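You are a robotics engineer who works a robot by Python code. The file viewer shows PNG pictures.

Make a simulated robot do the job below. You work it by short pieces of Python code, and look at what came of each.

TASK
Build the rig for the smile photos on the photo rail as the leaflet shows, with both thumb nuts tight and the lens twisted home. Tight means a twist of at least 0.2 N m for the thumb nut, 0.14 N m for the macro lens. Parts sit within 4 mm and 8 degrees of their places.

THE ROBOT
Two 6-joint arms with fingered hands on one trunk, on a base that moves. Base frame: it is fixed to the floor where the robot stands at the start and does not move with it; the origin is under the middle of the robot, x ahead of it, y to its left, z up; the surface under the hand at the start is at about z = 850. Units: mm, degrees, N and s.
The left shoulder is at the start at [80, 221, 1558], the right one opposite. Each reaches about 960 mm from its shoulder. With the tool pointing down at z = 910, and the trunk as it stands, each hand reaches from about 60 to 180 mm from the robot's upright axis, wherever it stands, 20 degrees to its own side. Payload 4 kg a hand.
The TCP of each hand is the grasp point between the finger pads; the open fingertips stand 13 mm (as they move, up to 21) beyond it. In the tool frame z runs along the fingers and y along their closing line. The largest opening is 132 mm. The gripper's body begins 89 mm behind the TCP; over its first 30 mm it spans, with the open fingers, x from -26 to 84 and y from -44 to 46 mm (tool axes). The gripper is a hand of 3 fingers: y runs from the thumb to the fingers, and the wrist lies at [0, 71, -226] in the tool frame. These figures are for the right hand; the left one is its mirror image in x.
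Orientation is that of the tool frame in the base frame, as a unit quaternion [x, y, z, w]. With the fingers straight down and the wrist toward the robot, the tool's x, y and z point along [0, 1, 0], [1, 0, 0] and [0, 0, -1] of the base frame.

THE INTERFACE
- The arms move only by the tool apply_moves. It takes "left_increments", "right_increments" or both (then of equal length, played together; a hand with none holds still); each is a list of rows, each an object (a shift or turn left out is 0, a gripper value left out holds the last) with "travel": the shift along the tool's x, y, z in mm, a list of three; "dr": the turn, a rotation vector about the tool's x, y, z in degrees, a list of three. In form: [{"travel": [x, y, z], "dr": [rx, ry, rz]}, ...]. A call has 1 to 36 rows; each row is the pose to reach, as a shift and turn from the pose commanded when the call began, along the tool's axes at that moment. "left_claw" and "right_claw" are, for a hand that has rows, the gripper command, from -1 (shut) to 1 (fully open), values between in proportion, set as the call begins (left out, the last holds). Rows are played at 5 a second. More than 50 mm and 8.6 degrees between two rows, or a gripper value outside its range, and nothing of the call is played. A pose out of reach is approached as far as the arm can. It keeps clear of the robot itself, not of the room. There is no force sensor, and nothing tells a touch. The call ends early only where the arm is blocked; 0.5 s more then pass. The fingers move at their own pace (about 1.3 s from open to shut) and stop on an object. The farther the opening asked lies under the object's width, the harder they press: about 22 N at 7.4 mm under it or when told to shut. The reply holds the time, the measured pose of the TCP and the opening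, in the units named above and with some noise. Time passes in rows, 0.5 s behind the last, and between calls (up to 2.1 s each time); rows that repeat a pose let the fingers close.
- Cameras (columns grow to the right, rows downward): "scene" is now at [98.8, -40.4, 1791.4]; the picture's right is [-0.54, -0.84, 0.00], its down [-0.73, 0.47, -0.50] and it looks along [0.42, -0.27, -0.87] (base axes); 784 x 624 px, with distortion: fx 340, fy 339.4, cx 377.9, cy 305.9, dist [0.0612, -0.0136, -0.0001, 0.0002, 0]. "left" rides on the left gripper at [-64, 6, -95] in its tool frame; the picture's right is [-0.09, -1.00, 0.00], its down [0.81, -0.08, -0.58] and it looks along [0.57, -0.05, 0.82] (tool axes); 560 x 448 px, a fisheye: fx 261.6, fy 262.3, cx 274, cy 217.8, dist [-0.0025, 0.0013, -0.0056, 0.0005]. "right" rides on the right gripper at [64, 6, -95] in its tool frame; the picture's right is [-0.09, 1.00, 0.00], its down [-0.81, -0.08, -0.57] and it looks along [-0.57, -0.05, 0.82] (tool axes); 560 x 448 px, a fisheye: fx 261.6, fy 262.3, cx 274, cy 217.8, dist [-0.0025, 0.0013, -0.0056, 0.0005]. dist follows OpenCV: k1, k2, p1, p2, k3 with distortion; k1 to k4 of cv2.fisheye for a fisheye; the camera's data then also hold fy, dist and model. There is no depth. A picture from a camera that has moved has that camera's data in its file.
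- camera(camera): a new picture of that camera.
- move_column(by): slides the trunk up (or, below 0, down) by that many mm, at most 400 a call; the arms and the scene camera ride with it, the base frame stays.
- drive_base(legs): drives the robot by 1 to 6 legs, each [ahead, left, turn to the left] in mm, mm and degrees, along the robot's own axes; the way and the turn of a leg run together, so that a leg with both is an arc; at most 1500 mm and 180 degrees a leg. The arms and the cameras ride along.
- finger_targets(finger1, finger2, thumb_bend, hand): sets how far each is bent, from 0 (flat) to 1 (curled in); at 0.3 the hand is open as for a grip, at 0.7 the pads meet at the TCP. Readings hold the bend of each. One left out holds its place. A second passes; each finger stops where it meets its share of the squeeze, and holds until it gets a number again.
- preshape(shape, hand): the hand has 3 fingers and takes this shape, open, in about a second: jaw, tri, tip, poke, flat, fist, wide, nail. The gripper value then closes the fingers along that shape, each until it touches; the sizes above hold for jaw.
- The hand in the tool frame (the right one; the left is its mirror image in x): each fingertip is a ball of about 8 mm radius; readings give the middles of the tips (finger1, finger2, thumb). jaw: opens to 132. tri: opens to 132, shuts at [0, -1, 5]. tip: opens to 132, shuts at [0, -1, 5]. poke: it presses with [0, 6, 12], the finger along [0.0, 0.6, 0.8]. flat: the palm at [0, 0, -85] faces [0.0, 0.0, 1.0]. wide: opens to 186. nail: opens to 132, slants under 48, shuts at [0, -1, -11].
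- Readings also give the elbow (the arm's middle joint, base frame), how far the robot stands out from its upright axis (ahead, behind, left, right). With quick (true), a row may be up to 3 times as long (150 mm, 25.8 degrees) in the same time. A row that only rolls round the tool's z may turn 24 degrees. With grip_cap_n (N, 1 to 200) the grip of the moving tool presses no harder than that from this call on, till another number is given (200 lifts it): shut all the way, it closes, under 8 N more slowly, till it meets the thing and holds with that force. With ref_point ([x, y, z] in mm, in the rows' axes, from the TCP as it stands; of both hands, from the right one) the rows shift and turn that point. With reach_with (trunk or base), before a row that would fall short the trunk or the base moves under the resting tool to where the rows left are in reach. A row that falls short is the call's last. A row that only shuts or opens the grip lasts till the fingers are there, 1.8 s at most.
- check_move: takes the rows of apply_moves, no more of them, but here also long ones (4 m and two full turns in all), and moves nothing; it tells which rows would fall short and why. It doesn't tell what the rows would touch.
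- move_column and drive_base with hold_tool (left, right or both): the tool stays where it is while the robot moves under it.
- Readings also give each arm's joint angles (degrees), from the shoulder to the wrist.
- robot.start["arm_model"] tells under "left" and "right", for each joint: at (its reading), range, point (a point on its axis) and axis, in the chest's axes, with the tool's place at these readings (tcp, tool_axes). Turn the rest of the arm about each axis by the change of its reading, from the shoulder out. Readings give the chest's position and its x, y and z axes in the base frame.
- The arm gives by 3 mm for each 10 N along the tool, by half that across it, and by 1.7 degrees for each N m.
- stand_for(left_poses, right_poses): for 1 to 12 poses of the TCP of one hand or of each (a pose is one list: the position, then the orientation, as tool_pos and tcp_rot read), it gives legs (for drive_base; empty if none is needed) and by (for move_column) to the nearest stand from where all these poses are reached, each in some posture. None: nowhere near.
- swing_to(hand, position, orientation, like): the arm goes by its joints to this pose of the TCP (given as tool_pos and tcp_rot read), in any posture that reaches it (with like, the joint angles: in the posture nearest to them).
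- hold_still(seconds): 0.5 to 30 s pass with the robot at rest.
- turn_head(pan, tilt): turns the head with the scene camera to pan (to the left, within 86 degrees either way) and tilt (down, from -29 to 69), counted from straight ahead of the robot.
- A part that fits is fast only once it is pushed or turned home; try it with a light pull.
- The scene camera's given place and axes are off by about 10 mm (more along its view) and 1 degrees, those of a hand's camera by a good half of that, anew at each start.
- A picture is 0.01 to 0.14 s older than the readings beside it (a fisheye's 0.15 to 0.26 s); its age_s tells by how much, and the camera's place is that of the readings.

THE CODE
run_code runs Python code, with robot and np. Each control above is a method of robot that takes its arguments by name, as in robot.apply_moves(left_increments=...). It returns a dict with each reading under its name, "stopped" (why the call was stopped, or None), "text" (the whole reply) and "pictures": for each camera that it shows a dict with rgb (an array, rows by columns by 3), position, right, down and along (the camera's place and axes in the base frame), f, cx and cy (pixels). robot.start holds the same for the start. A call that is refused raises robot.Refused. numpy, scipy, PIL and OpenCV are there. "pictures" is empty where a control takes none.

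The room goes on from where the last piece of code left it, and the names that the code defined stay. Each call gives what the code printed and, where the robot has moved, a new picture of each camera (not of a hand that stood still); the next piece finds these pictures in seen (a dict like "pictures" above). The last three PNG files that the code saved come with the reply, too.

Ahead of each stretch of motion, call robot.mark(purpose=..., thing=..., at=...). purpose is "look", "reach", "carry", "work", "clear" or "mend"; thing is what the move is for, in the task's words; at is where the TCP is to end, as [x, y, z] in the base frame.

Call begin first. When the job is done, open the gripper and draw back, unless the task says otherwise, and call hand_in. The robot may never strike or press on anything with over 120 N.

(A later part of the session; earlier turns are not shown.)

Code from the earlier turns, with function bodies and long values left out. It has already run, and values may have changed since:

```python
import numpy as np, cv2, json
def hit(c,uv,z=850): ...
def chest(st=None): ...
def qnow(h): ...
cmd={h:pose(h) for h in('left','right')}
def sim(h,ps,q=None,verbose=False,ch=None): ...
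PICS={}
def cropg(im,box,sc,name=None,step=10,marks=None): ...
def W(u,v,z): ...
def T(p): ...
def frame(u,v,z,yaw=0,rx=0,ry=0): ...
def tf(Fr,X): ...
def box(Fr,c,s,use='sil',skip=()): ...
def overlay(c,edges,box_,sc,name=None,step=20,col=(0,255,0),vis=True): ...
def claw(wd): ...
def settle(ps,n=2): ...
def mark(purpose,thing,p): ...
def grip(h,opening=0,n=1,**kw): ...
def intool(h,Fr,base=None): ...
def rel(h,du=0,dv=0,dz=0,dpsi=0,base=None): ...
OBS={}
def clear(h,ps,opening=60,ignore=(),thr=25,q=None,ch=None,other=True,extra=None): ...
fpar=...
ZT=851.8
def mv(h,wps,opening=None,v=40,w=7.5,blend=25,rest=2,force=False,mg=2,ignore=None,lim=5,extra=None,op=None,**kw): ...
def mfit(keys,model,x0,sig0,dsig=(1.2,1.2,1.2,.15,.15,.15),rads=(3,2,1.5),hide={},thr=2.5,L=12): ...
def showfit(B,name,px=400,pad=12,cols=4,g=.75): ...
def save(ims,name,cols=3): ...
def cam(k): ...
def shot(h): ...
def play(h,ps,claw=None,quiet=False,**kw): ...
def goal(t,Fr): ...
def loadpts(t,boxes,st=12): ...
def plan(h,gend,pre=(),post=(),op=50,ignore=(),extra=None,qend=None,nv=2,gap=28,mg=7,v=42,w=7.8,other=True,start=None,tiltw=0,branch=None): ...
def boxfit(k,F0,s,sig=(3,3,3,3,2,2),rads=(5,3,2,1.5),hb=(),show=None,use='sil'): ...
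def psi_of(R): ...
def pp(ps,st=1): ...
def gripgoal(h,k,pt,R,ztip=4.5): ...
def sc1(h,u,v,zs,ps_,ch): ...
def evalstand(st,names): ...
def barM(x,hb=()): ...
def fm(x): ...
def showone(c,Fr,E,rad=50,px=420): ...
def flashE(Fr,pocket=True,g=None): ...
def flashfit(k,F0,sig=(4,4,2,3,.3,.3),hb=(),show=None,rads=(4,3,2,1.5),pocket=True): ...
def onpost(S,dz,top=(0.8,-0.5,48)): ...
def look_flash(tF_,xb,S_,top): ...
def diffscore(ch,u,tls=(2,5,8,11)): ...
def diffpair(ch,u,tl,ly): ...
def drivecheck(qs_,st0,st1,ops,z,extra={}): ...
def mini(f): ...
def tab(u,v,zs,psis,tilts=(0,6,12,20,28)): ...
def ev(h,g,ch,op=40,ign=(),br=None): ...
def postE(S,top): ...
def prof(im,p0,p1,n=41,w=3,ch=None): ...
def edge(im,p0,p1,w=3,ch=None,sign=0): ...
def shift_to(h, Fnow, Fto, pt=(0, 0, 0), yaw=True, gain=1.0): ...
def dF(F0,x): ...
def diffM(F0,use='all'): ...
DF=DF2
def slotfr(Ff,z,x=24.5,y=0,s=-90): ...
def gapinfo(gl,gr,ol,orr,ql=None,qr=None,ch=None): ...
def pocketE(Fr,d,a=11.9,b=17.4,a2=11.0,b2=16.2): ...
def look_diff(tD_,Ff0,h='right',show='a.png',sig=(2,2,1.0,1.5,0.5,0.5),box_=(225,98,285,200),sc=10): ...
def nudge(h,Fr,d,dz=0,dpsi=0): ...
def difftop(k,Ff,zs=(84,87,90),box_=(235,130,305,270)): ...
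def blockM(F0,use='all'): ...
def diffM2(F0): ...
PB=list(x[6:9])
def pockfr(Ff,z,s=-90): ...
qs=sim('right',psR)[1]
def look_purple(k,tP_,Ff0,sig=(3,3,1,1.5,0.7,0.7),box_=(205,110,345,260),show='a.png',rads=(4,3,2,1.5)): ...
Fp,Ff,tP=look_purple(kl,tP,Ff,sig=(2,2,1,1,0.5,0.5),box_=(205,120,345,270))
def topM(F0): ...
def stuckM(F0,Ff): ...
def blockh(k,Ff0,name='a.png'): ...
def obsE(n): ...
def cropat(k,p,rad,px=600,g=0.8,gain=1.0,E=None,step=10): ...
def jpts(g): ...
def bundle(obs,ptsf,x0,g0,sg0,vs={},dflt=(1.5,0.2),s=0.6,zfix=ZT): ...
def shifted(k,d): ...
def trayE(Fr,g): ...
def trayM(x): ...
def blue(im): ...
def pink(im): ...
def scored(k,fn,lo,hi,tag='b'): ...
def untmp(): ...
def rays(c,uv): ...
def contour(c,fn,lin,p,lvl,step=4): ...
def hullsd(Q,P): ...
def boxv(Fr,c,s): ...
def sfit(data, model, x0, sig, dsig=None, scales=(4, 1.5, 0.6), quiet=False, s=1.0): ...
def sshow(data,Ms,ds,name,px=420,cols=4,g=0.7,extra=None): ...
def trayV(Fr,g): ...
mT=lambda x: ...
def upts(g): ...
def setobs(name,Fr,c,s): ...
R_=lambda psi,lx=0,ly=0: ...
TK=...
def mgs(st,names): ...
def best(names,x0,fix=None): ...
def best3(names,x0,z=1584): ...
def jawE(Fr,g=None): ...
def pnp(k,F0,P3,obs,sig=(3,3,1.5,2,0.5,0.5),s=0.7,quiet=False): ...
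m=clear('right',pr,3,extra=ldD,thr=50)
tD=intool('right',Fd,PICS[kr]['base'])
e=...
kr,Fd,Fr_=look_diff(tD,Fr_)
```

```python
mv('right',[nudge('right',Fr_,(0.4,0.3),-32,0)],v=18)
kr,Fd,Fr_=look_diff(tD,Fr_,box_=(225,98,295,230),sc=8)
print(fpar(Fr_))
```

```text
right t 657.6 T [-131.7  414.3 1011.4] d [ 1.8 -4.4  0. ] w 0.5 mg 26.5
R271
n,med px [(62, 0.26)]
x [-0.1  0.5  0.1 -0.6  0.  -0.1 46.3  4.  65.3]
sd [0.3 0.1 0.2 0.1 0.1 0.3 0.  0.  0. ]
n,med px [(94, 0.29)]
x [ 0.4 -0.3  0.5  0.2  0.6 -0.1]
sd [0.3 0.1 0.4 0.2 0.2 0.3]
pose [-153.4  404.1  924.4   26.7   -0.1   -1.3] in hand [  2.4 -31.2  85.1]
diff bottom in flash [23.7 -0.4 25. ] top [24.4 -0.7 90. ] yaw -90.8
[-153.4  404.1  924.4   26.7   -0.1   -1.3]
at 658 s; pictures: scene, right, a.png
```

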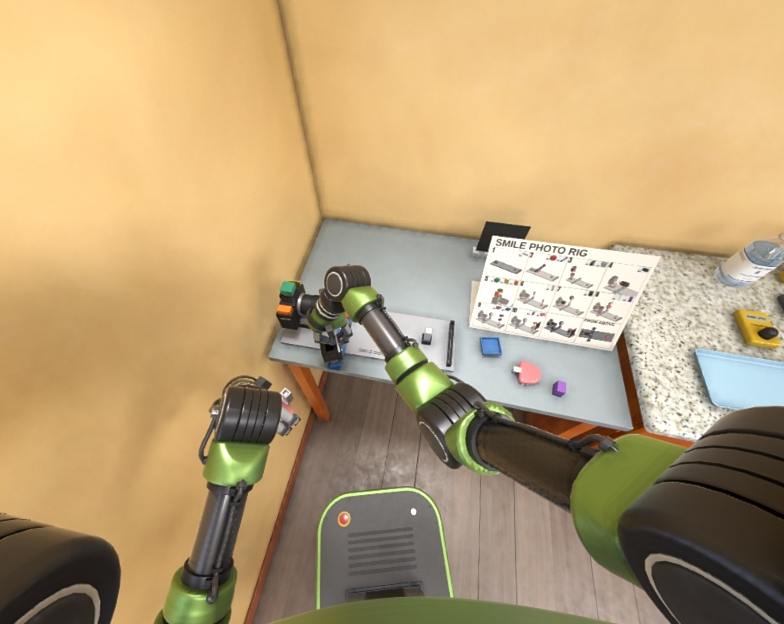

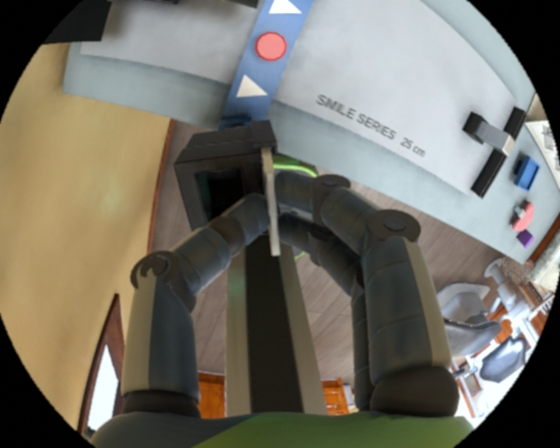

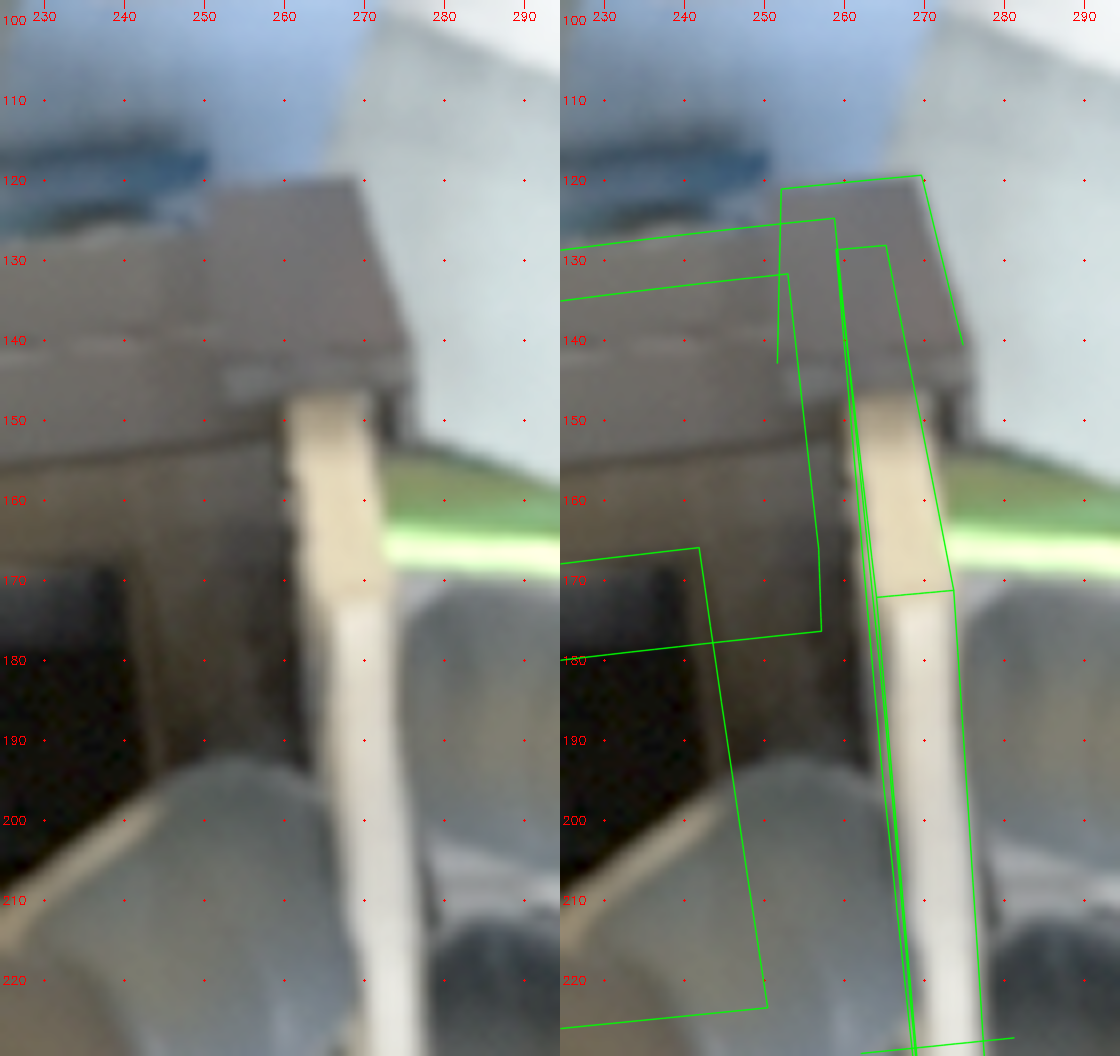

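```python
mark('clear','diffuser',W(-132,418,1045))
grip('right',20)
k=shot('right')
Ff2,t=flashfit(k,Fr_,sig=(2,2,1,1.5,.5,.5))
Fd0=slotfr(Ff2,23.0,23.9,-0.2)
x,B=mfit([k],diffM(Fd0),[0]*6+list(DF),(0.6,0.6,3,1.0,1.0,0.5,0.01,0.01,0.01),dsig=(),rads=(3,2,1.5),L=6)
Fd=dF(Fd0,x); print('bottom in flash',(Ff2[1].T@(Fd[0]-Ff2[0])).round(1))
c=cam(k); 
save([cropg(c['rgb'],(225,98,305,270),6),overlay(c,box(Fd,(0,0,DF[2]/2),DF,'all'),(225,98,305,270),6,step=10)],'a.png',cols=2)
```

```text
right t 658.9 pos [ 434.5   -8.2 1011.5] d_cmd [-4.8 -0.4  0.1] rot_err [-0.2 -0.2  0.4] w 19.6 stopped None q [-28.3  22.1   0.   73.   33.3 -85.3 106.5]
   T [-131.5  414.2 1011.5] tips [[12.4, 17.8, 4.9], [-12.4, 17.6, 6.8], [0.1, -19.3, 3.8]]
R272
n,med px [(95, 0.17)]
x [ 0.2  0.1  0.2  0.2 -0.3  0.2]
sd [0.2 0.1 0.3 0.2 0.2 0.2]
pose [-153.3  404.2  924.6   27.    -0.5   -1.1] in hand [  2.5 -31.1  84.9]
n,med px [(75, 0.38)]
x [-0.  -0.  -0.5 -0.2 -0.6 -0.1 46.3  3.9 65.3]
sd [0.5 0.4 0.5 0.2 0.4 0.3 0.  0.  0. ]
bottom in flash [23.9 -0.2 22.5]
at 659 s; pictures: scene, right, a.png
```

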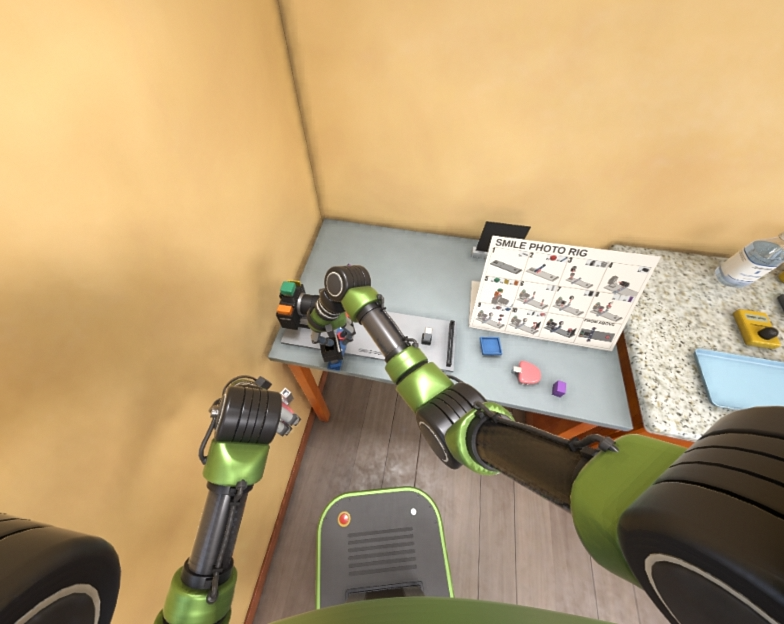

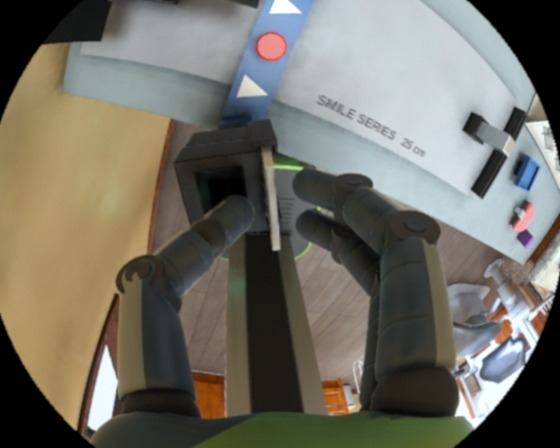

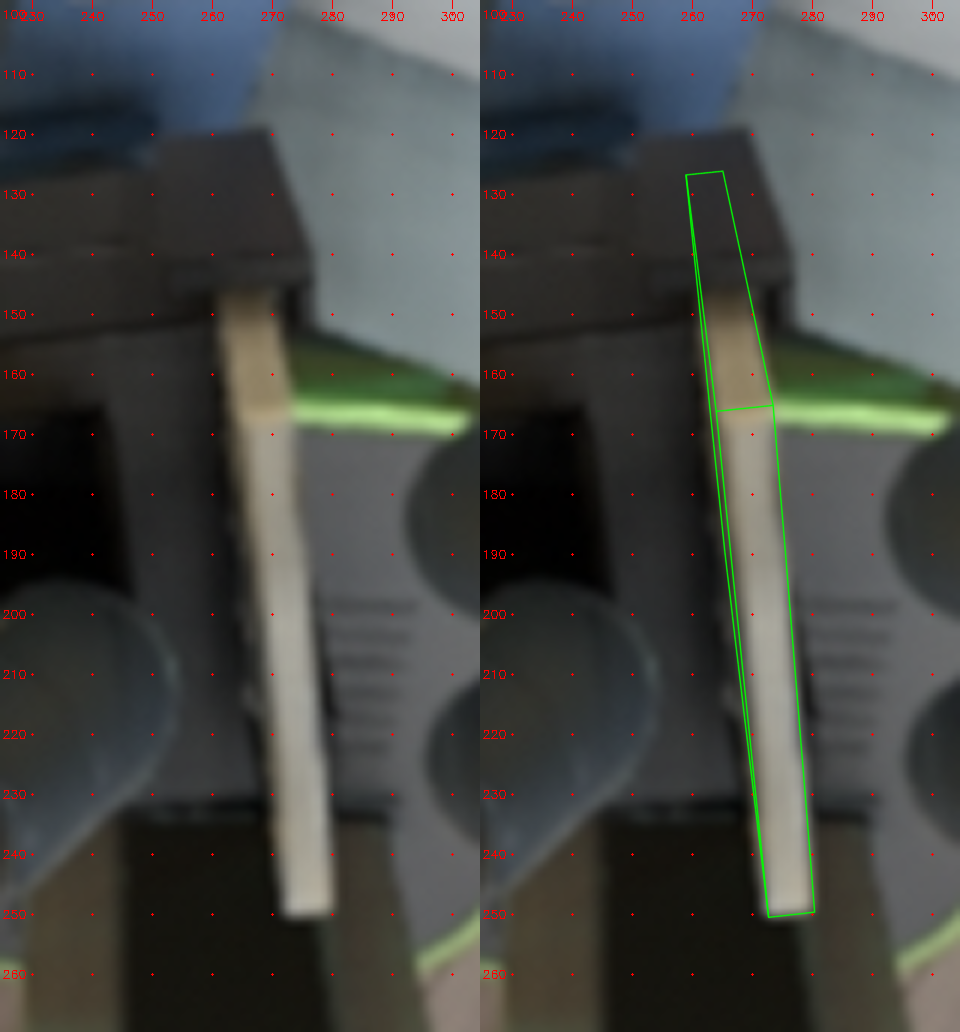

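```python
FNear=Ff2
print(OBS['flashN']); print(OBS['diffF']); print(OBS['purple2'])
setobs('diffN',Fd,(0,0,DF[2]/2),DF)
for n in ['pP','pL','pS','pH','tP','tH','lS','lH','uP','uL','uS','uH']:
    v=TK[n]; print(n, [ (x if not isinstance(x,tuple) else (T(x[0]).round(1),psi_of(x[1]))) for x in v] if isinstance(v,(list,tuple)) else v)
print(mini(plan))
kl=shot('left'); save([cropg(cam(kl)['rgb'],(160,80,400,340),4,step=20)],'a.png')
```

```text
((array([433.1,  11.8, 967. ]), array([[ 0.1,  1. ,  0. ],
       [-1. ,  0.1,  0. ],
       [ 0. ,  0. ,  1. ]])), array([26. , 26.6, 26. ]))
((array([656.9, -76.8, 977.8]), array([[-0.7,  0.7,  0. ],
       [-0.7, -0.7,  0. ],
       [ 0. ,  0. ,  1. ]])), array([ 2. , 23.2, 32.8]))
((array([ 284. , -611.3,  869.8]), array([[-0.4,  0.9,  0. ],
       [-0.9, -0.4,  0. ],
       [ 0. ,  0. ,  1. ]])), array([11., 16., 18.]))
pP ['right', (array([488., 465., 885.]), np.float64(-8.0))]
pL ['right', (array([488., 465., 905.]), np.float64(-8.0))]
pS ['right', (array([-153.,  405., 1005.]), np.float64(-153.7))]
pH ['right', (array([-153.,  405., 1040.]), np.float64(-153.7))]
tP ['right', (array([298., 553., 878.]), np.float64(-79.4))]
tH ['right', (array([106. , 536.5, 972. ]), np.float64(-88.6))]
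lS ['left', (array([113. , 536.6, 953. ]), np.float64(-178.6))]
lH ['left', (array([113. , 536.6, 985. ]), np.float64(-178.6))]
uP ['right', (array([403., 490., 874.]), np.float64(-3.4))]
uL ['right', (array([403., 490., 895.]), np.float64(-3.4))]
uS ['right', (array([113. , 536.6, 990. ]), np.float64(-178.6))]
uH ['right', (array([ 113. ,  536.6, 1020. ]), np.float64(-178.6))]
time .time (0) →t0; qnow h (1) →q; q l1 →A; pre FOR →g; ik h l1 g None 2 q (6) (0) 0 [] →q; A .append q (1) J qend J solve2 h l1 gend (6) (0) q_ l0 FOR →q_; q_ 5 [] 0 bool(<) J J branch J q_ 6 [] branch * 0 bool(>) J J q_ J →s; →q_; min s A t1 <fn> ('key',) (2) →qend; qend →q; q l1 →Bq; list post (1) None None -1 s3 [] FOR →g; ik h l1 g None 2 q (6) (0) 0 [] →q; Bq .insert 0 q (2) J OBS .items (0) k_ o l0 FOR →k_; →o; k_ ignore J J o J →ob; →k_; →o; np .array ob o l0 FOR →o; o 0 [] 0 [] J →o; (1) →OP; np .array ob o l0 FOR →o; o 0 [] 1 [] J →o; (1) →OR; np .array ob o l0 FOR →o; o 1 [] J →o; (1) →OH; h 'right' bool(==) J 'left' J 'right' →o_; other True J np .vstack body o_ qnow o_ (1) l2 cmd o_ [] state o_ '_gripper_width' + [] (6) (0) (1) None None 2 s3 [] J other →OB_; chest (0) →ch; OB_ OH OP OR ch extra h op t8 <fn> →dist; dist A -1 [] (1) 2 [] →dA; dist Bq 0 [] (1) 2 [] →dB; 22 →N; np .linspace 0 1 N 2 + (3) 1 -1 →ss; A Bq nv t3 <fn> →knots; 0 ('CubicSpline',) →CubicSpline; A CubicSpline ch dA dB dist gap h knots mg nv qend ss t13 <fn> →res; np .zeros 6 nv * (1) →x0; fk h A -1 [] ch (3) 0 [] →pa; fk h Bq 0 [] ch (3) 0 [] →pb; np .array pa l1 list hint J l0 (1) + pb l1 + (1) →HP; np .r_ 0 np .cumsum np .linalg .norm np .diff HP 0 ('axis',) (2) 1 ('axis',) (2) (1) t2 [] →hd; hd hd -1 [] /= →hd; enumerate knots x0 (1) 1 -1 (1) FOR →i; →qk; i 1 + nv 1 + / →s; np .array range 3 (1) j l0 FOR →j; np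 .interp s hd HP None None s2 j t2 [] (3) J →j; (1) 0 0 hint J 0 J 30 l3 + →pt_; fk h qk ch (3) 1 [] →Rk; Rk ch h pt_ qk t5 <fn> →f_; least_squares f_ np .zeros 6 (1) 5 ('x_scale',) (3) .x x0 6 i * 6 i * 6 + →; J least_squares res x0 25 None 5 0.001 ('max_nfev', 'diff_step', 'x_scale', 'ftol') (6) →r; CubicSpline np .linspace 0 1 nv 2 + (3) np .array knots r .x (1) (1) 'natural' ('bc_type',) (3) →f; np .linspace 0 1 60 (3) s l0 FOR →s; fk h f s (1) ch (3) J →mid; →s; pre J pre -1 [] J cmd h [] →gs; post J post 0 [] J gend →ge; gs 0 [] mid 0 [] 0 [] - →dp0; Rot .from_matrix gs 1 [] mid 0 [] 1 [] .T @ (1) .as_rotvec (0) →dr0; ge 0 [] mid -1 [] 0 [] - →dp1; Rot .from_matrix ge 1 [] mid -1 [] 1 [] .T @ (1) .as_rotvec (0) →dr1; zip mid np .linspace 0 1 60 (3) (2) p R s l0 FOR →p; →R; →s; p dp0 1 s - * + dp1 s * + Rot .from_rotvec dr0 1 s - * dr1 s * + (1) .as_matrix (0) R @ t2 J →mid; →R; →p; →s; list pre (1) mid 4 -4 3 s3 [] + post J list post (1) gend l1 + J gend l1 + →wps; post J len post 0 [] (1) 2 bool(>) J post 0 [] None 2 wps len post (1) neg 1 - →; tuple gend None 2 (1) post 0 [] 2 [] t1 + wps -1 →; path l0 cmd h [] wps v w (6) 'blend' 15 m1 (1) →ps; print 'plan %.0fs' time .time (0) t0 - % len ps (1) ps p _ l0 FOR →p; →_; tuple T p (1) .round (0) .astype int (1) .tolist (0) (1) J →_; →p; None None 3 s3 [] (3) ps RET ; →q_; →o; →k_; →o; →o; →o; →j; →s; →s; →R; →p; →_; →p;
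L273
at 659 s; pictures: a.png
```

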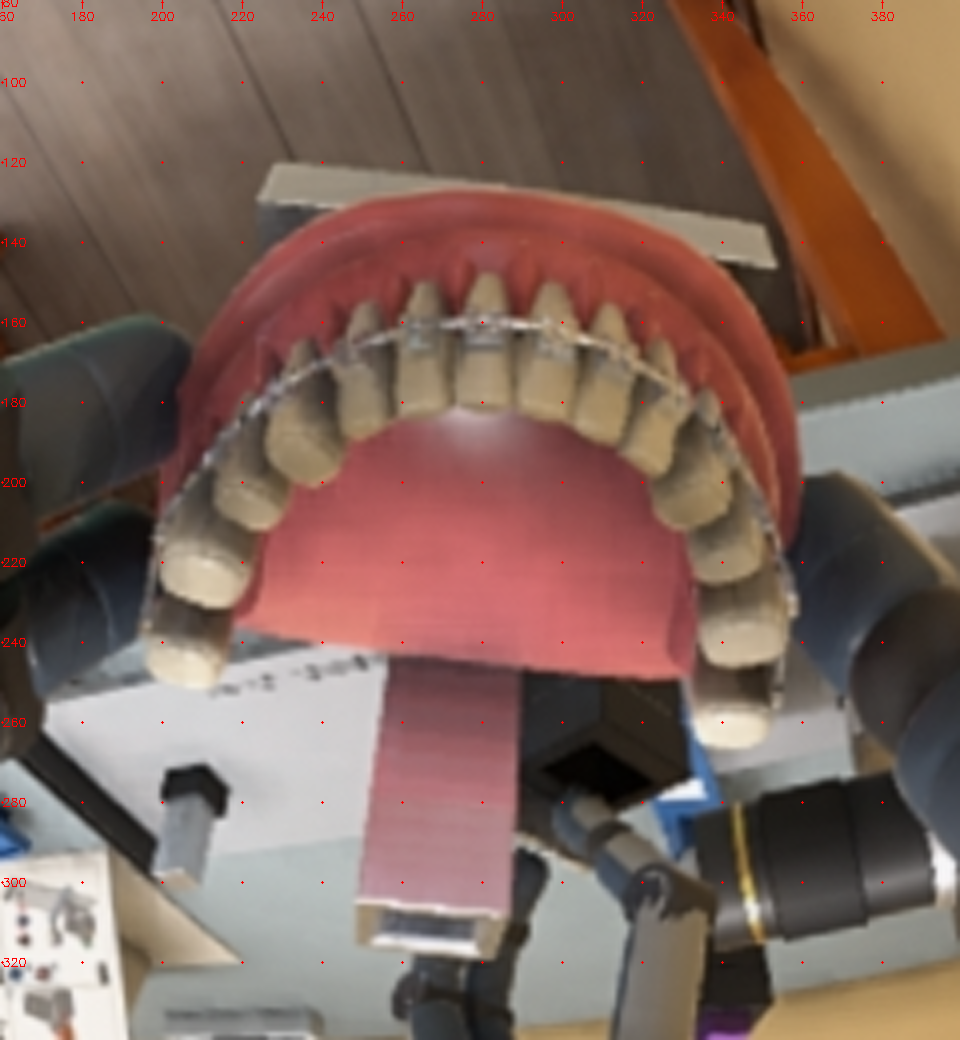

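```python
for z in (885,905,915,925):
    for lx in (-7,-10):
        print(z,lx,ev('right',(W(488,465,z),R_(-8,lx)),chest(),52,('purple2',)))
print(qnow('right'))
g=(W(488,465,914),R_(-8,-7))
pre=[rel('right',0,0,30)]
ps=plan('right',g,pre=pre,op=40,ignore=('diffN',))
m,e,qs=sim('right',ps); print(m,e,np.round(qs[-1]))
print(clear('right',ps[3:],52))
```

```text
885 -7 m9 e99 j4=52 j6=-105 j7=-17 {}
885 -10 m11 e99 j4=56 j6=-103 j7=-18 {}
905 -7 m5 e99 j4=57 j6=-109 j7=-18 {}
905 -10 m7 e99 j4=61 j6=-107 j7=-19 {}
915 -7 m3 e99 j4=60 j6=-111 j7=-19 {}
915 -10 m5 e99 j4=64 j6=-109 j7=-19 {}
925 -7 m1 e99 j4=63 j6=-113 j7=-19 {}
925 -10 m3 e99 j4=66 j6=-111 j7=-19 {}
[-28.3  22.1   0.   73.   33.3 -85.3 106.5]
plan 7s 18 [(-133, 419, 1025), (-31, 421, 1028), (89, 424, 1004), (210, 429, 979), (332, 427, 961), (442, 456, 916)]
Traceback (most recent call last):
  File "code468", line 8, in <module>
    m,e,qs=sim('right',ps); print(m,e,np.round(qs[-1]))
    ^^^^^^
ValueError: not enough values to unpack (expected 3, got 2)
at 659 s; pictures: none, as the robot has not moved
```

```python
print(mini(sim)); print(mini(clear)); print(mini(play))
g=(W(488,465,911),R_(-8,-10))
pre=[rel('right',0,0,32)]
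ps=plan('right',g,pre=pre,op=40,ignore=())
print(sim('right',ps))
pp(ps)
print(clear('right',ps[2:],52))
```

```text
q J qnow h (1) J q →q; (999, 0) →worst; l0 →qs; enumerate ps (1) FOR →i; →p, R; ik h, p R, q ch (5) →q1, e; verbose J print i, p q1 round e 1 (2) round margin h, q1 (2) (1) (5) min worst 0 [] margin h, q1 (2) (2) max worst 1 [] e (2) t2 →worst, q1; →q, qs; .append q .copy (0) (1) J np .round worst 1 (2) qs t2 RET ;
sim h, ps q, ch ('ch',) (4) →m, e; →qs; m0 →out, h; 'right' bool(==) J 'left' J 'right' →o; other J np .vstack body o qnow o (1) l2 cmd o [] state o '_gripper_width' + [] (6) (0) (1) J None →OB_; enumerate zip ps, qs (2) (1) FOR →i; →p; →R; →qq; np .isscalar opening (1) J opening J opening 0 [] opening 1 [] bool(>) J max opening 1 [] opening 0 [] 12 i * - (2) J min opening 1 [] opening 0 [] 20 i 1 + * + (2) →op; list zip ('arm', 'hand', 'fin') body h qq p R op ch (6) (2) (1) →parts; extra J parts .append 'load' np .c_ extra None None s2 None 3 s2 t2 [] R .T @ p + extra None None s2 3 t2 [] t2 [] t2 (1) parts FOR →nm; →S; OBS .items (0) FOR →k; →ob; k ignore J J sdf S ob (2) .min (0) →d; d thr bool(<) J J d out .get k nm t2 (99,) (2) 0 [] bool(<) J J int round d (1) (1) i t2 out k nm t2 →; J other J J np .linalg .norm S None None s2 None None 3 s2 t3 [] OB_ None None None s2 None 3 s2 t3 [] - 2 ('axis',) (2) S None None s2 None 3 t3 [] - OB_ None None None s2 3 t3 [] - .min (0) →d; d thr bool(<) J J d out .get 'other' nm t2 (99,) (2) 0 [] bool(<) J J int round d (1) (1) i t2 out 'other' nm t2 →; J J print h 'rows' len ps (1) 'margin' m 'err' e 'near' out 'qend' qs -1 [] .round 0 (1) (11) m, e out t3 RET ;
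None →r; range 0 len ps (1) 36 (3) FOR →i; ps, i i 36 + →ch, h; '_increments' + rows_of h, ch (2) m1 →a; claw J float claw (1) a, h '_claw' + →; upd robot .apply_moves () m0 a kw (1) (1) →r, ch; -1 [] cmd h →; LOG .append r 'text' [] (1) r 'stopped' [] J short_of r (1) J J print 'STOPPED' r 'text' [] (2) pose h (1) cmd h →; RuntimeError 'stopped or short' (1) quiet J show r, h (2) r RET ;
plan 6s 19 [(-133, 419, 1024), (-45, 422, 1081), (68, 431, 1046), (179, 438, 999), (298, 455, 982), (409, 471, 940), (488, 465, 911)]
(array([5.9, 0. ]), [array([-27.8,  23.4,   0. ,  72.7,  33.8, -86.4, 106.9]), array([-27. ,  21.8,   0. ,  80. ,  33.2, -92. , 107.6]), array([-24.9,  18. ,   0. ,  89. ,  32.1, -98.3, 104.5]), array([ -22.5,   14.2,    0. ,   96.2,   30.4, -103.3,  100. ]), array([ -19.6,   10.4,    0. ,  100.7,   28.3, -106.3,   94. ]), array([ -16.5,    6.9,    0. ,  103. ,   25.9, -107.7,   87. ]), array([ -13.2,    3.7,    0. ,  104. ,   23.3, -108.1,   79.4]), array([  -9.5,    0.7,    0. ,  104.4,   20.8, -107.9,   71.4]), array([  -5.1,   -2. ,    0. ,  104.6,   18.2, -107.4,   62.7]), array([  -0. ,   -4.5,    0. ,  104.9,   15.5, -106.7,   53.3]), array([   5.9,   -6.4,    0. ,  105.3,   13. , -106. ,   43.5]), array([  12.3,   -7.3,    0. ,  105.3,   10.5, -105.5,   33.5]), array([  18.6,   -7. ,    0. ,  104. ,    7.9, -105.2,   23.9]), array([  24.5,   -5.1,    0. ,  100.6,    5.2, -105.3,   14.7]), array([  29.6,   -1.7,    0. ,   94.8,    2.1, -105.8,    6.2]), array([  34.1,    3. ,    0. ,   86.9,   -1.2, -106.6,   -1.8]), array([  38.3,    9. ,    0. ,   77. ,   -4.9, -107.7,   -9.8]), array([  41.9,   14.9,    0. ,   67.3,   -8.4, -109. ,  -17. ]), array([  43.1,   17.2,    0. ,   63.3,   -9.7, -109.1,  -19.3])])
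0 [-133.  419. 1024.] [ 0.1  0.  -1. ] -61.6
1 [-119.  419. 1053.] [ 0.1  0.1 -1. ] -60.1
2 [ -84.  421. 1072.] [ 0.1  0.1 -1. ] -56.8
3 [ -45.  422. 1081.] [ 0.1  0.2 -1. ] -53.7
4 [  -6.  425. 1077.] [ 0.1  0.2 -1. ] -50.9
5 [  32.  428. 1064.] [ 0.1  0.2 -1. ] -48.0
6 [  68.  431. 1046.] [ 0.2  0.3 -0.9] -45.1
7 [ 104.  434. 1029.] [ 0.2  0.3 -0.9] -42.0
8 [ 141.  435. 1012.] [ 0.2  0.3 -0.9] -38.8
9 [179. 438. 999.] [ 0.2  0.4 -0.9] -35.7
10 [219. 442. 992.] [ 0.2  0.4 -0.9] -32.9
11 [258. 448. 987.] [ 0.2  0.5 -0.9] -30.1
12 [298. 455. 982.] [ 0.1  0.5 -0.9] -27.0
13 [336. 461. 973.] [ 0.1  0.5 -0.9] -23.4
14 [373. 467. 958.] [ 0.1  0.4 -0.9] -19.4
15 [409. 471. 940.] [ 0.1  0.4 -0.9] -15.5
16 [445. 472. 924.] [ 0.1  0.3 -0.9] -11.9
17 [477. 467. 914.] [ 0.   0.2 -1. ] -9.0
18 [488. 465. 911.] [ 0.   0.2 -1. ] -8.0
right rows 17 margin 5.9 err 0.0 near {('purple2', 'fin'): (13, 16)} qend [  43.   17.    0.   63.  -10. -109.  -19.]
(np.float64(5.9), np.float64(0.0), {('purple2', 'fin'): (13, 16)})
at 659 s; pictures: none, as the robot has not moved
```

```python
mark('reach','purple block',W(488,465,885))
r=play('right',settle(ps,2),claw(52))
kp=shot('right')
print(PB)
cropat(kp,W(488,465,875),50).save('a.png') if hasattr(cropat(kp,W(488,465,875),50),'save') else save([cropat(kp,W(488,465,875),50)],'a.png')
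```

```text
right t 664.0 pos [ 283.7 -611.   913.7] d_cmd [-0.3  0.3  2.7] rot_err [ 0.1 -0.1  0.2] w 51.2 stopped None q [  43.3   16.     0.    65.8   -9.8 -110.1  -19.9]
R274
[np.float64(31.335978093998406), np.float64(21.324859252011645), np.float64(34.36767202518778)]
at 664 s; pictures: scene, right, a.png
```

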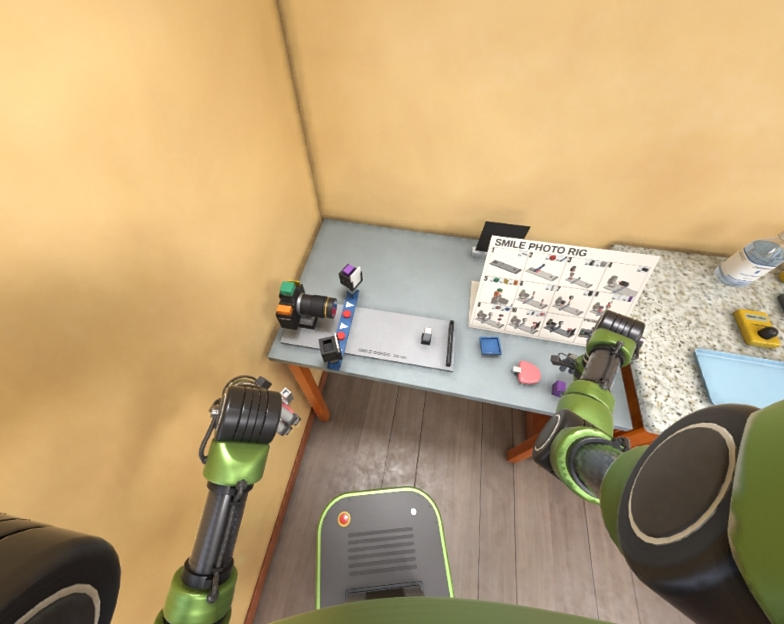

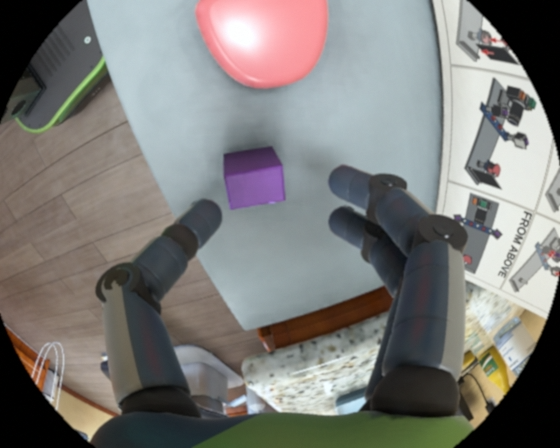

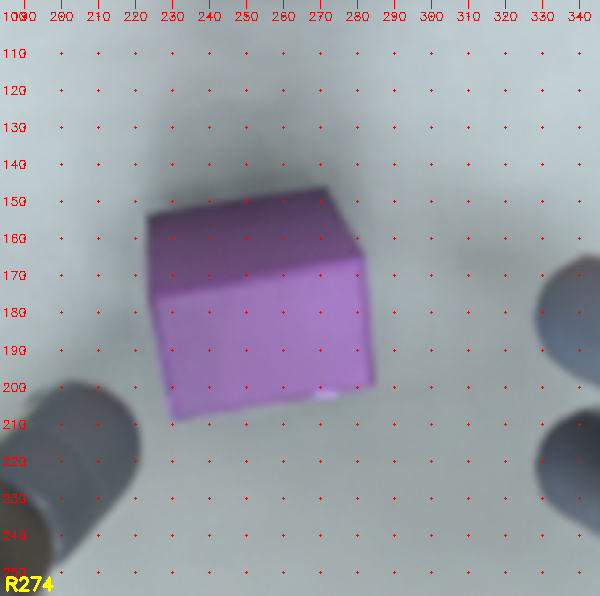

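```python
print(mini(blockM)); print(mini(gripgoal)); print(mini(look_purple)); print(mini(pockfr)); print(mini(boxfit))
print(fpar(tP) if False else tP)
```

```text
F0 use t2 <fn> →m; m RET ;
pt, R np .array 0 0 ztip l3 (1) @ - PICS k [] 'cmd' [] 0 [] PICS k [] 'base' [] 0 [] - + R t2 RET ;
held k, tP_ (2) →F0; mfit k l1 blockM F0 'sil' (2) l0 (0, 0, 0, 0, 0, 0) PB + (1, 1, 0.5, 1.5, 1.5, 1.5, 0.01, 0.01, 0.01) () (3, 2, 1.5) 6 ('dsig', 'rads', 'L') (7) →x, B; dF F0, x (2) →Fp, Fp; 0 0 PB 2 [] 2 / l3 np .array PB (1) 1.5 + t3 Ff0 l0 (24.3, 0, 54) np .array l0 (5, 47, 66.0) (1) t3 l2 →hb; flashfit k, Ff0 sig, hb rads ('sig', 'hb', 'rads') (5) →Ff, t; print 'block bottom in flash' Ff 1 [] .T Fp 0 [] Ff 0 [] - @ .round 1 (1) 'top' Ff 1 [] .T tf Fp np .array l0 (0, 0, 34.4) (1) (2) Ff 0 [] - @ .round 1 (1) 'yaw' round fpar Fp (1) 3 [] fpar Ff (1) 3 [] - 1 (2) (6) dict cam k (1) (1) →c; 255 np .clip c 'rgb' [] 255.0 / 1.5 * 0 1 (3) 0.6 ** * .astype np .uint8 (1) c 'rgb' →; save cropg c 'rgb' [] box_ 6 (3) overlay c flashE Ff (1) 0 [] box Fp 0 0 PB 2 [] 2 / l3 PB 'all' (4) + box_ 6 10 ('step',) (5) l2 show 2 ('cols',) (3) Fp, Ff intool PICS k [] 'h' [] Fp PICS k [] 'base' [] (3) t3 RET ;
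sub Ff 0.4 0 z l3 s (3) RET ;
F0 hb s use t4 <fn> →m; mfit k l1 m np .zeros 6 (1) sig () rads 7 ('dsig', 'rads', 'L') (7) →x, B; show J showfit B, show 600 (3) F0 0 [] F0 1 [] x None 3 @ + F0 1 [] Rot .from_rotvec np .radians x l0 (4, 5, 3) [] (1) (1) .as_matrix (0) @ t2 →Fr; intool PICS k [] 'h' [] Fr PICS k [] 'base' [] (3) →t; print 'pose' fpar Fr (1) .round 2 (1) 'in hand' t 0 [] .round 2 (1) (4) Fr, t t2 RET ;
(array([-1. , -1.7, 29.7]), array([[-0. , -1. ,  0. ],
       [-1. ,  0. ,  0.1],
       [-0.1, -0. , -1. ]]))
at 664 s; pictures: none, as the robot has not moved
```

```python
c=cam(kp)
# initial from corners
top=[hit(c,px,ZT+34.4) for px in [(225.5,176),(282,165.5),(285,200),(230,209.5)]] 
print([T(p).round(1) for p in top])
ctr=T(np.mean(top,0)); 
F0=frame(ctr[0],ctr[1],ZT,82)
x,B=mfit([kp],blockM(F0,'all'),[0]*6+list(PB),(4,4,1.5,5,0.7,0.7,0.01,0.01,0.01),dsig=(),rads=(4,3,2,1.5),L=6)
FP2=dF(F0,x); print(fpar(FP2), intool('right',FP2,PICS[kp]['base']))
showfit(B,'a.png',600)
```

```text
[array([474.3, 444.9, 886.2]), array([478.4, 475.4, 886.2]), array([499.9, 472.2, 886.2]), array([494.9, 440.4, 886.2])]
n,med px [(91, 0.16)]
x [-0.2  1.6  3.  -0.6 -0.1 -0.1 31.3 21.3 34.4]
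sd [0.2 0.1 0.3 0.3 0.2 0.3 0.  0.  0. ]
[485.3 458.2 854.8  81.4  -0.1  -0.1] (array([  2.1, -15.7,  57.3]), array([[-0. ,  1. ,  0. ],
       [ 1. ,  0. ,  0.2],
       [ 0.2,  0. , -1. ]]))
at 664 s; pictures: a.png
```

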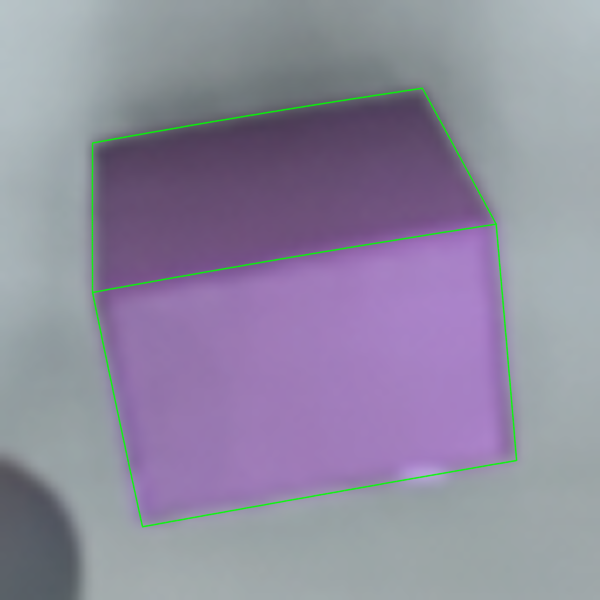

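```python
Rg=R_(-8.6,-7)
g=gripgoal('right',kp,tf(FP2,np.array([0,0,27.4])),Rg)
print(T(g[0]))
mid=(g[0]+W(0,0,14)-W(0,0,0),Rg)
mv('right',[mid,g],v=25,ignore=('purple2',),blend=8)
k=shot('right')
x,B=mfit([k],blockM(FP2,'all'),[0]*6+list(PB),(2,2,2,1.5,0.7,0.7,0.01,0.01,0.01),dsig=(),rads=(4,3,2,1.5),L=6)
F=dF(FP2,x); t=intool('right',F,PICS[k]['base']); print(fpar(F), t[0]+t[1]@np.array([0,0,27.4]), t[1].round(2))
showfit(B,'a.png',600)
```

```text
[484.9 459.3 883.7]
right rows 3 margin 6.1 err 0.0 near {} qend [  42.   20.    0.   54.  -10. -106.  -17.]
right t 665.1 T [485.9 457.2 886.2] d [ 0.9 -2.1  2.5] w 51.2 mg 6.1
R275
n,med px [(110, 0.24)]
x [ 0.3 -2.3 -1.9 -0.1  0.4 -0.  31.3 21.3 34.4]
sd [0.1 0.1 0.2 0.3 0.2 0.3 0.  0.  0. ]
[487.6 458.2 852.9  81.3   0.3  -0.2] [-1.8  0.9  6.1] [[-0.   1.  -0. ]
 [ 1.   0.   0.1]
 [ 0.1 -0.  -1. ]]
at 665 s; pictures: scene, right, a.png
```

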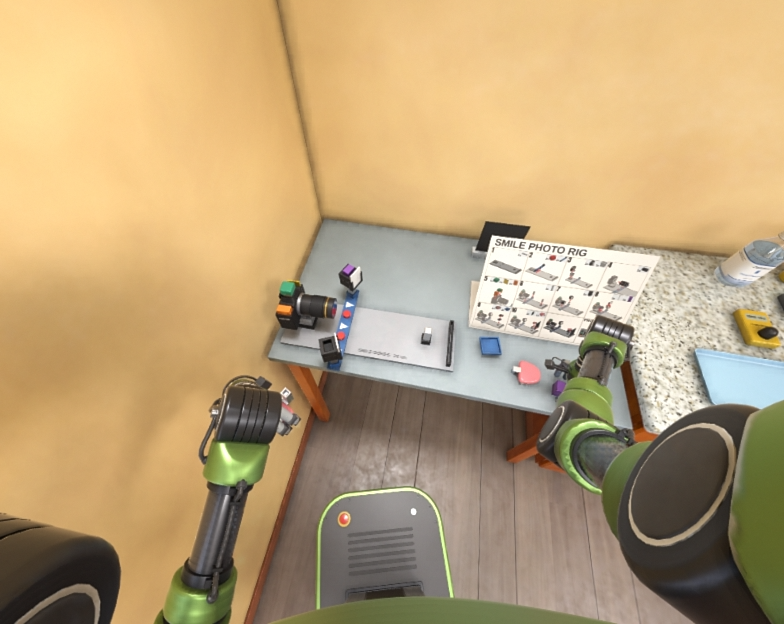

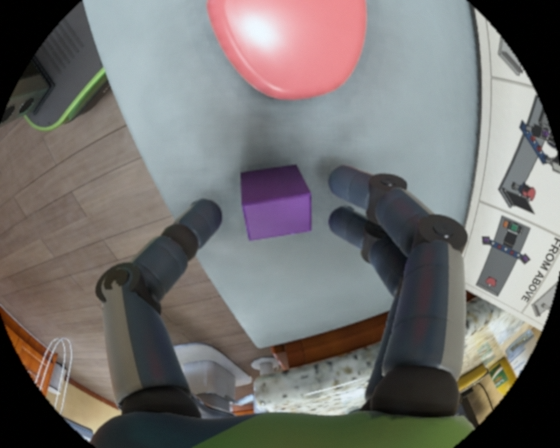

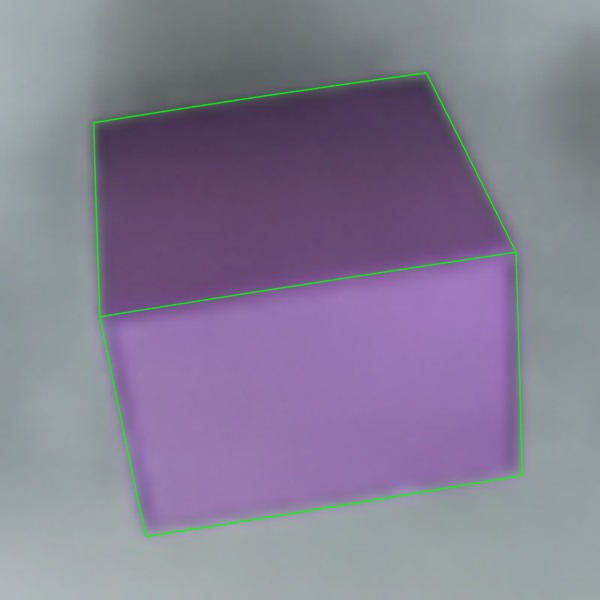

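```python
p,R=cmd['right']
g=(p+R@np.array([-1.6,0.5,1.6]),R)
play('right',[g,g])
grip('right',0,1,grip_cap_n=11)
k=shot('right')
x,B=mfit([k],blockM(F,'sil'),[0]*6+list(PB),(2,2,2,1.5,1.5,1.5,0.01,0.01,0.01),dsig=(),rads=(4,3,2,1.5),L=6)
F=dF(F,x); tP2=intool('right',F,PICS[k]['base']); print(fpar(F), tP2[0]+tP2[1]@np.array([0,0,27.4]), tP2[1].round(2))
showfit(B,'a.png',600)
```

```text
right t 665.7 pos [ 276.  -607.8  883.5] d_cmd [-3.4  0.5  1.3] rot_err [-0.3 -0.2 -0. ] w 51.2 stopped None q [  42.9   18.8    0.    56.2  -10.1 -106.1  -17.9]
right t 667.4 pos [ 276.  -607.8  883.5] d_cmd [-3.4  0.5  1.3] rot_err [-0.3 -0.2 -0. ] w 28.0 stopped None q [  42.9   18.8    0.    56.2  -10.1 -106.1  -17.9]
   T [487.2 456.3 883.5] tips [[11.8, 21.3, 4.6], [-11.7, 20.7, 4.2], [0.5, -22.1, 4.0]]
R276
n,med px [(53, 0.08)]
x [-1.1  0.  -0.3 -2.6 -0.5 -0.5 31.3 21.3 34.4]
sd [0.2 0.3 0.8 0.5 0.8 0.5 0.  0.  0. ]
[487.4 457.2 852.7  78.7  -0.2  -0.7] [-0.1 -0.3  3.4] [[-0.1  1.   0. ]
 [ 1.   0.1  0.1]
 [ 0.1  0.  -1. ]]
at 667 s; pictures: scene, right, a.png
```

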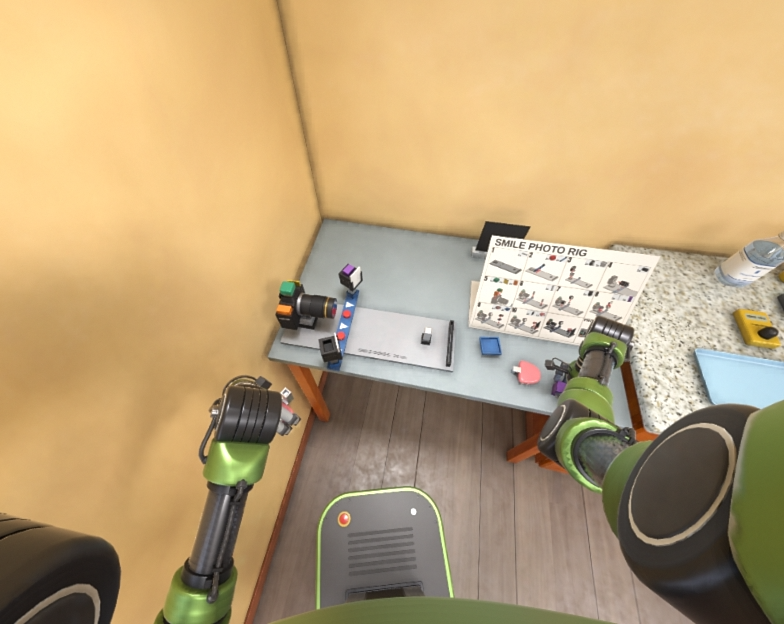

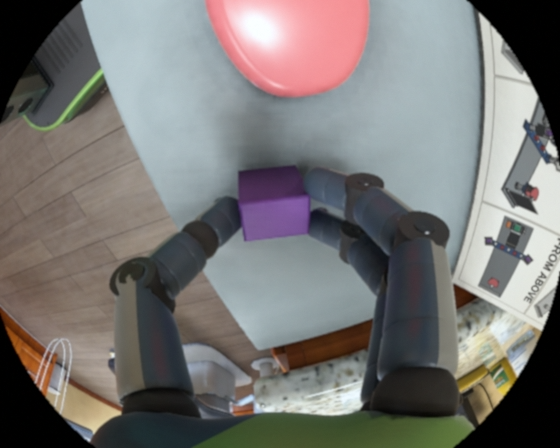

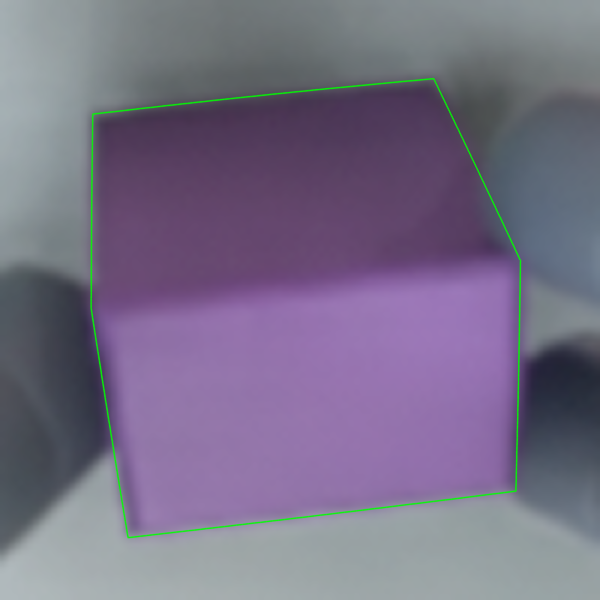

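```python
OBS.pop('purple2',None)
ldP=loadpts(tP2,[((0,0,17.2),PB)])
Fh=pockfr(FNear,86,-90)
g=goal(tP2,Fh); print(T(g[0]),psi_of(g[1]),g[1][:,2].round(2))
print(ev('right',g,chest(),30,(),-1))
print(ev('right',goal(tP2,pockfr(FNear,55,-90)),chest(),30,(),-1))
pre=[rel('right',0,0,15)]
post=[(g[0]+np.array([0,0,22.]),g[1])]
ps=plan('right',g,pre=pre,post=post,op=30,extra=ldP,branch=-1,gap=25)
pp(ps); clear('right',ps,30,extra=ldP)
print(np.round(sim('right',ps)[1]))
```

```text
[-155.2  404.3 1041.4] -150.4 [-0.1 -0.  -1. ]
m17 e34 j4=78 j6=-70 j7=-154 {'diffN/fin': 20}
m19 e34 j4=74 j6=-65 j7=-152 {'flashN/fin': 2, 'diffN/fin': 1}
plan 3s 31 [(486, 460, 895), (464, 504, 927), (429, 537, 956), (376, 549, 970), (304, 529, 963), (219, 492, 968), (123, 470, 1007), (24, 453, 1054), (-57, 432, 1075), (-121, 414, 1070), (-155, 404, 1041)]
0 [486. 460. 895.] [ 0.   0.1 -1. ] -8.6
1 [480. 473. 906.] [ 0.   0.1 -1. ] -1.8
2 [473. 489. 917.] [-0.   0.1 -1. ] 5.8
3 [464. 504. 927.] [-0.   0.1 -1. ] 13.5
4 [454. 516. 937.] [-0.1  0.1 -1. ] 21.2
5 [442. 527. 947.] [-0.1  0.1 -1. ] 28.8
6 [429. 537. 956.] [-0.1  0.1 -1. ] 36.5
7 [413. 544. 963.] [-0.1  0.  -1. ] 44.1
8 [396. 548. 968.] [-0.1  0.  -1. ] 51.8
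9 [376. 549. 970.] [-0.1  0.  -1. ] 59.4
10 [354. 546. 969.] [-0.1 -0.  -1. ] 67.1
11 [330. 539. 966.] [-0.1 -0.  -1. ] 74.8
12 [304. 529. 963.] [-0.1  0.  -1. ] 82.5
13 [277. 517. 961.] [-0.1  0.  -1. ] 90.2
14 [248. 505. 963.] [-0.2  0.  -1. ] 97.9
15 [219. 492. 968.] [-0.2  0.  -1. ] 105.7
16 [188. 483. 978.] [-0.2  0.  -1. ] 113.5
17 [156. 476. 992.] [-0.2  0.  -1. ] 121.4
18 [ 123.  470. 1007.] [-0.2 -0.  -1. ] 129.2
19 [  90.  465. 1024.] [-0.2 -0.  -1. ] 136.9
20 [  56.  459. 1040.] [-0.2 -0.1 -1. ] 144.6
21 [  24.  453. 1054.] [-0.2 -0.1 -1. ] 152.3
22 [  -6.  446. 1064.] [-0.2 -0.1 -1. ] 159.8
23 [ -33.  439. 1072.] [-0.1 -0.1 -1. ] 167.3
24 [ -57.  432. 1075.] [-0.1 -0.1 -1. ] 174.8
25 [ -80.  426. 1075.] [-0.1 -0.1 -1. ] -177.8
26 [-101.  420. 1074.] [-0.  -0.1 -1. ] -170.4
27 [-121.  414. 1070.] [ 0.  -0.1 -1. ] -163.1
28 [-141.  408. 1066.] [ 0.1 -0.1 -1. ] -155.7
29 [-155.  404. 1055.] [ 0.1 -0.1 -1. ] -150.4
30 [-155.  404. 1041.] [ 0.1 -0.1 -1. ] -150.4
right rows 31 margin 6.5 err 0.0 near {('table', 'load'): (13, 0), ('ujaw', 'load'): (22, 3), ('diffN', 'load'): (12, 30), ('diffN', 'fin'): (20, 30), ('flashN', 'load'): (17, 30)} qend [ -38.   21.    0.   79.  -15.  -71. -154.]
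[[  43.   19.    0.   57.  -10. -108.  -18.]
 [  41.   20.    0.   58.  -13. -109.  -23.]
 [  39.   21.    0.   58.  -15. -108.  -29.]
 [  37.   22.    0.   58.  -18. -108.  -35.]
 [  35.   23.    0.   58.  -21. -108.  -41.]
 [  32.   24.    0.   59.  -24. -107.  -47.]
 [  30.   25.    0.   59.  -26. -107.  -53.]
 [  28.   24.    0.   60.  -28. -106.  -59.]
 [  25.   24.    0.   62.  -30. -105.  -64.]
 [  23.   23.    0.   65.  -31. -103.  -70.]
 [  20.   20.    0.   68.  -32. -101.  -75.]
 [  17.   18.    0.   71.  -32.  -99.  -79.]
 [  15.   14.    0.   76.  -32.  -96.  -83.]
 [  11.   11.    0.   81.  -31.  -93.  -86.]
 [   8.    7.    0.   85.  -30.  -91.  -90.]
 [   5.    4.    0.   90.  -29.  -89.  -93.]
 [   1.    3.    0.   93.  -28.  -87.  -96.]
 [  -3.    2.    0.   96.  -27.  -86. -100.]
 [  -7.    2.    0.   99.  -26.  -86. -103.]
 [ -11.    3.    0.  100.  -26.  -86. -107.]
 [ -15.    5.    0.  101.  -25.  -87. -112.]
 [ -19.    6.    0.  101.  -24.  -87. -116.]
 [ -23.    9.    0.  100.  -24.  -86. -121.]
 [ -26.   11.    0.   99.  -23.  -86. -125.]
 [ -28.   13.    0.   97.  -21.  -84. -130.]
 [ -31.   15.    0.   94.  -20.  -83. -135.]
 [ -33.   16.    0.   91.  -19.  -81. -140.]
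 [ -35.   18.    0.   88.  -17.  -78. -146.]
 [ -37.   20.    0.   85.  -16.  -76. -151.]
 [ -38.   21.    0.   81.  -15.  -73. -155.]
 [ -38.   21.    0.   79.  -15.  -71. -154.]]
at 667 s; pictures: none, as the robot has not moved
```

```python
mark('carry','purple block',W(-155,404,1010))
r=play('right',settle(ps,3))
kr=shot('right')
Fp,Fr_,tP2n=look_purple(kr,tP2,FNear)
print(tP2n[0],tP2[0])
```

```text
right t 675.0 pos [ 425.9   17.  1040.3] d_cmd [-6.9 -0.4 -1.1] rot_err [-0.3 -0.1 -0.1] w 27.2 stopped None q [ -38.7   19.6    0.    81.7  -15.4  -71.9 -153.9]
R277
n,med px [(55, 0.11)]
x [-0.1  0.1  0.2 -0.8  0.1  0.1 31.3 21.3 34.4]
sd [0.2 0.2 0.4 0.4 0.5 0.4 0.  0.  0. ]
n,med px [(86, 0.19)]
x [ 0.3  0.5 -0.  -0.8  0.   0.8]
sd [0.1 0.4 0.5 0.3 0.3 0.2]
pose [-153.2  404.8  924.6   26.1   -0.4   -0.3] in hand [  0.6 -19.9 114.6]
block bottom in flash [-1.8 -6.8 85.5] top [ -2.4  -6.8 119.9] yaw -90.0
[-0.1 -3.5 30.4] [-0.2 -3.5 30.6]
at 675 s; pictures: scene, right, a.png
```

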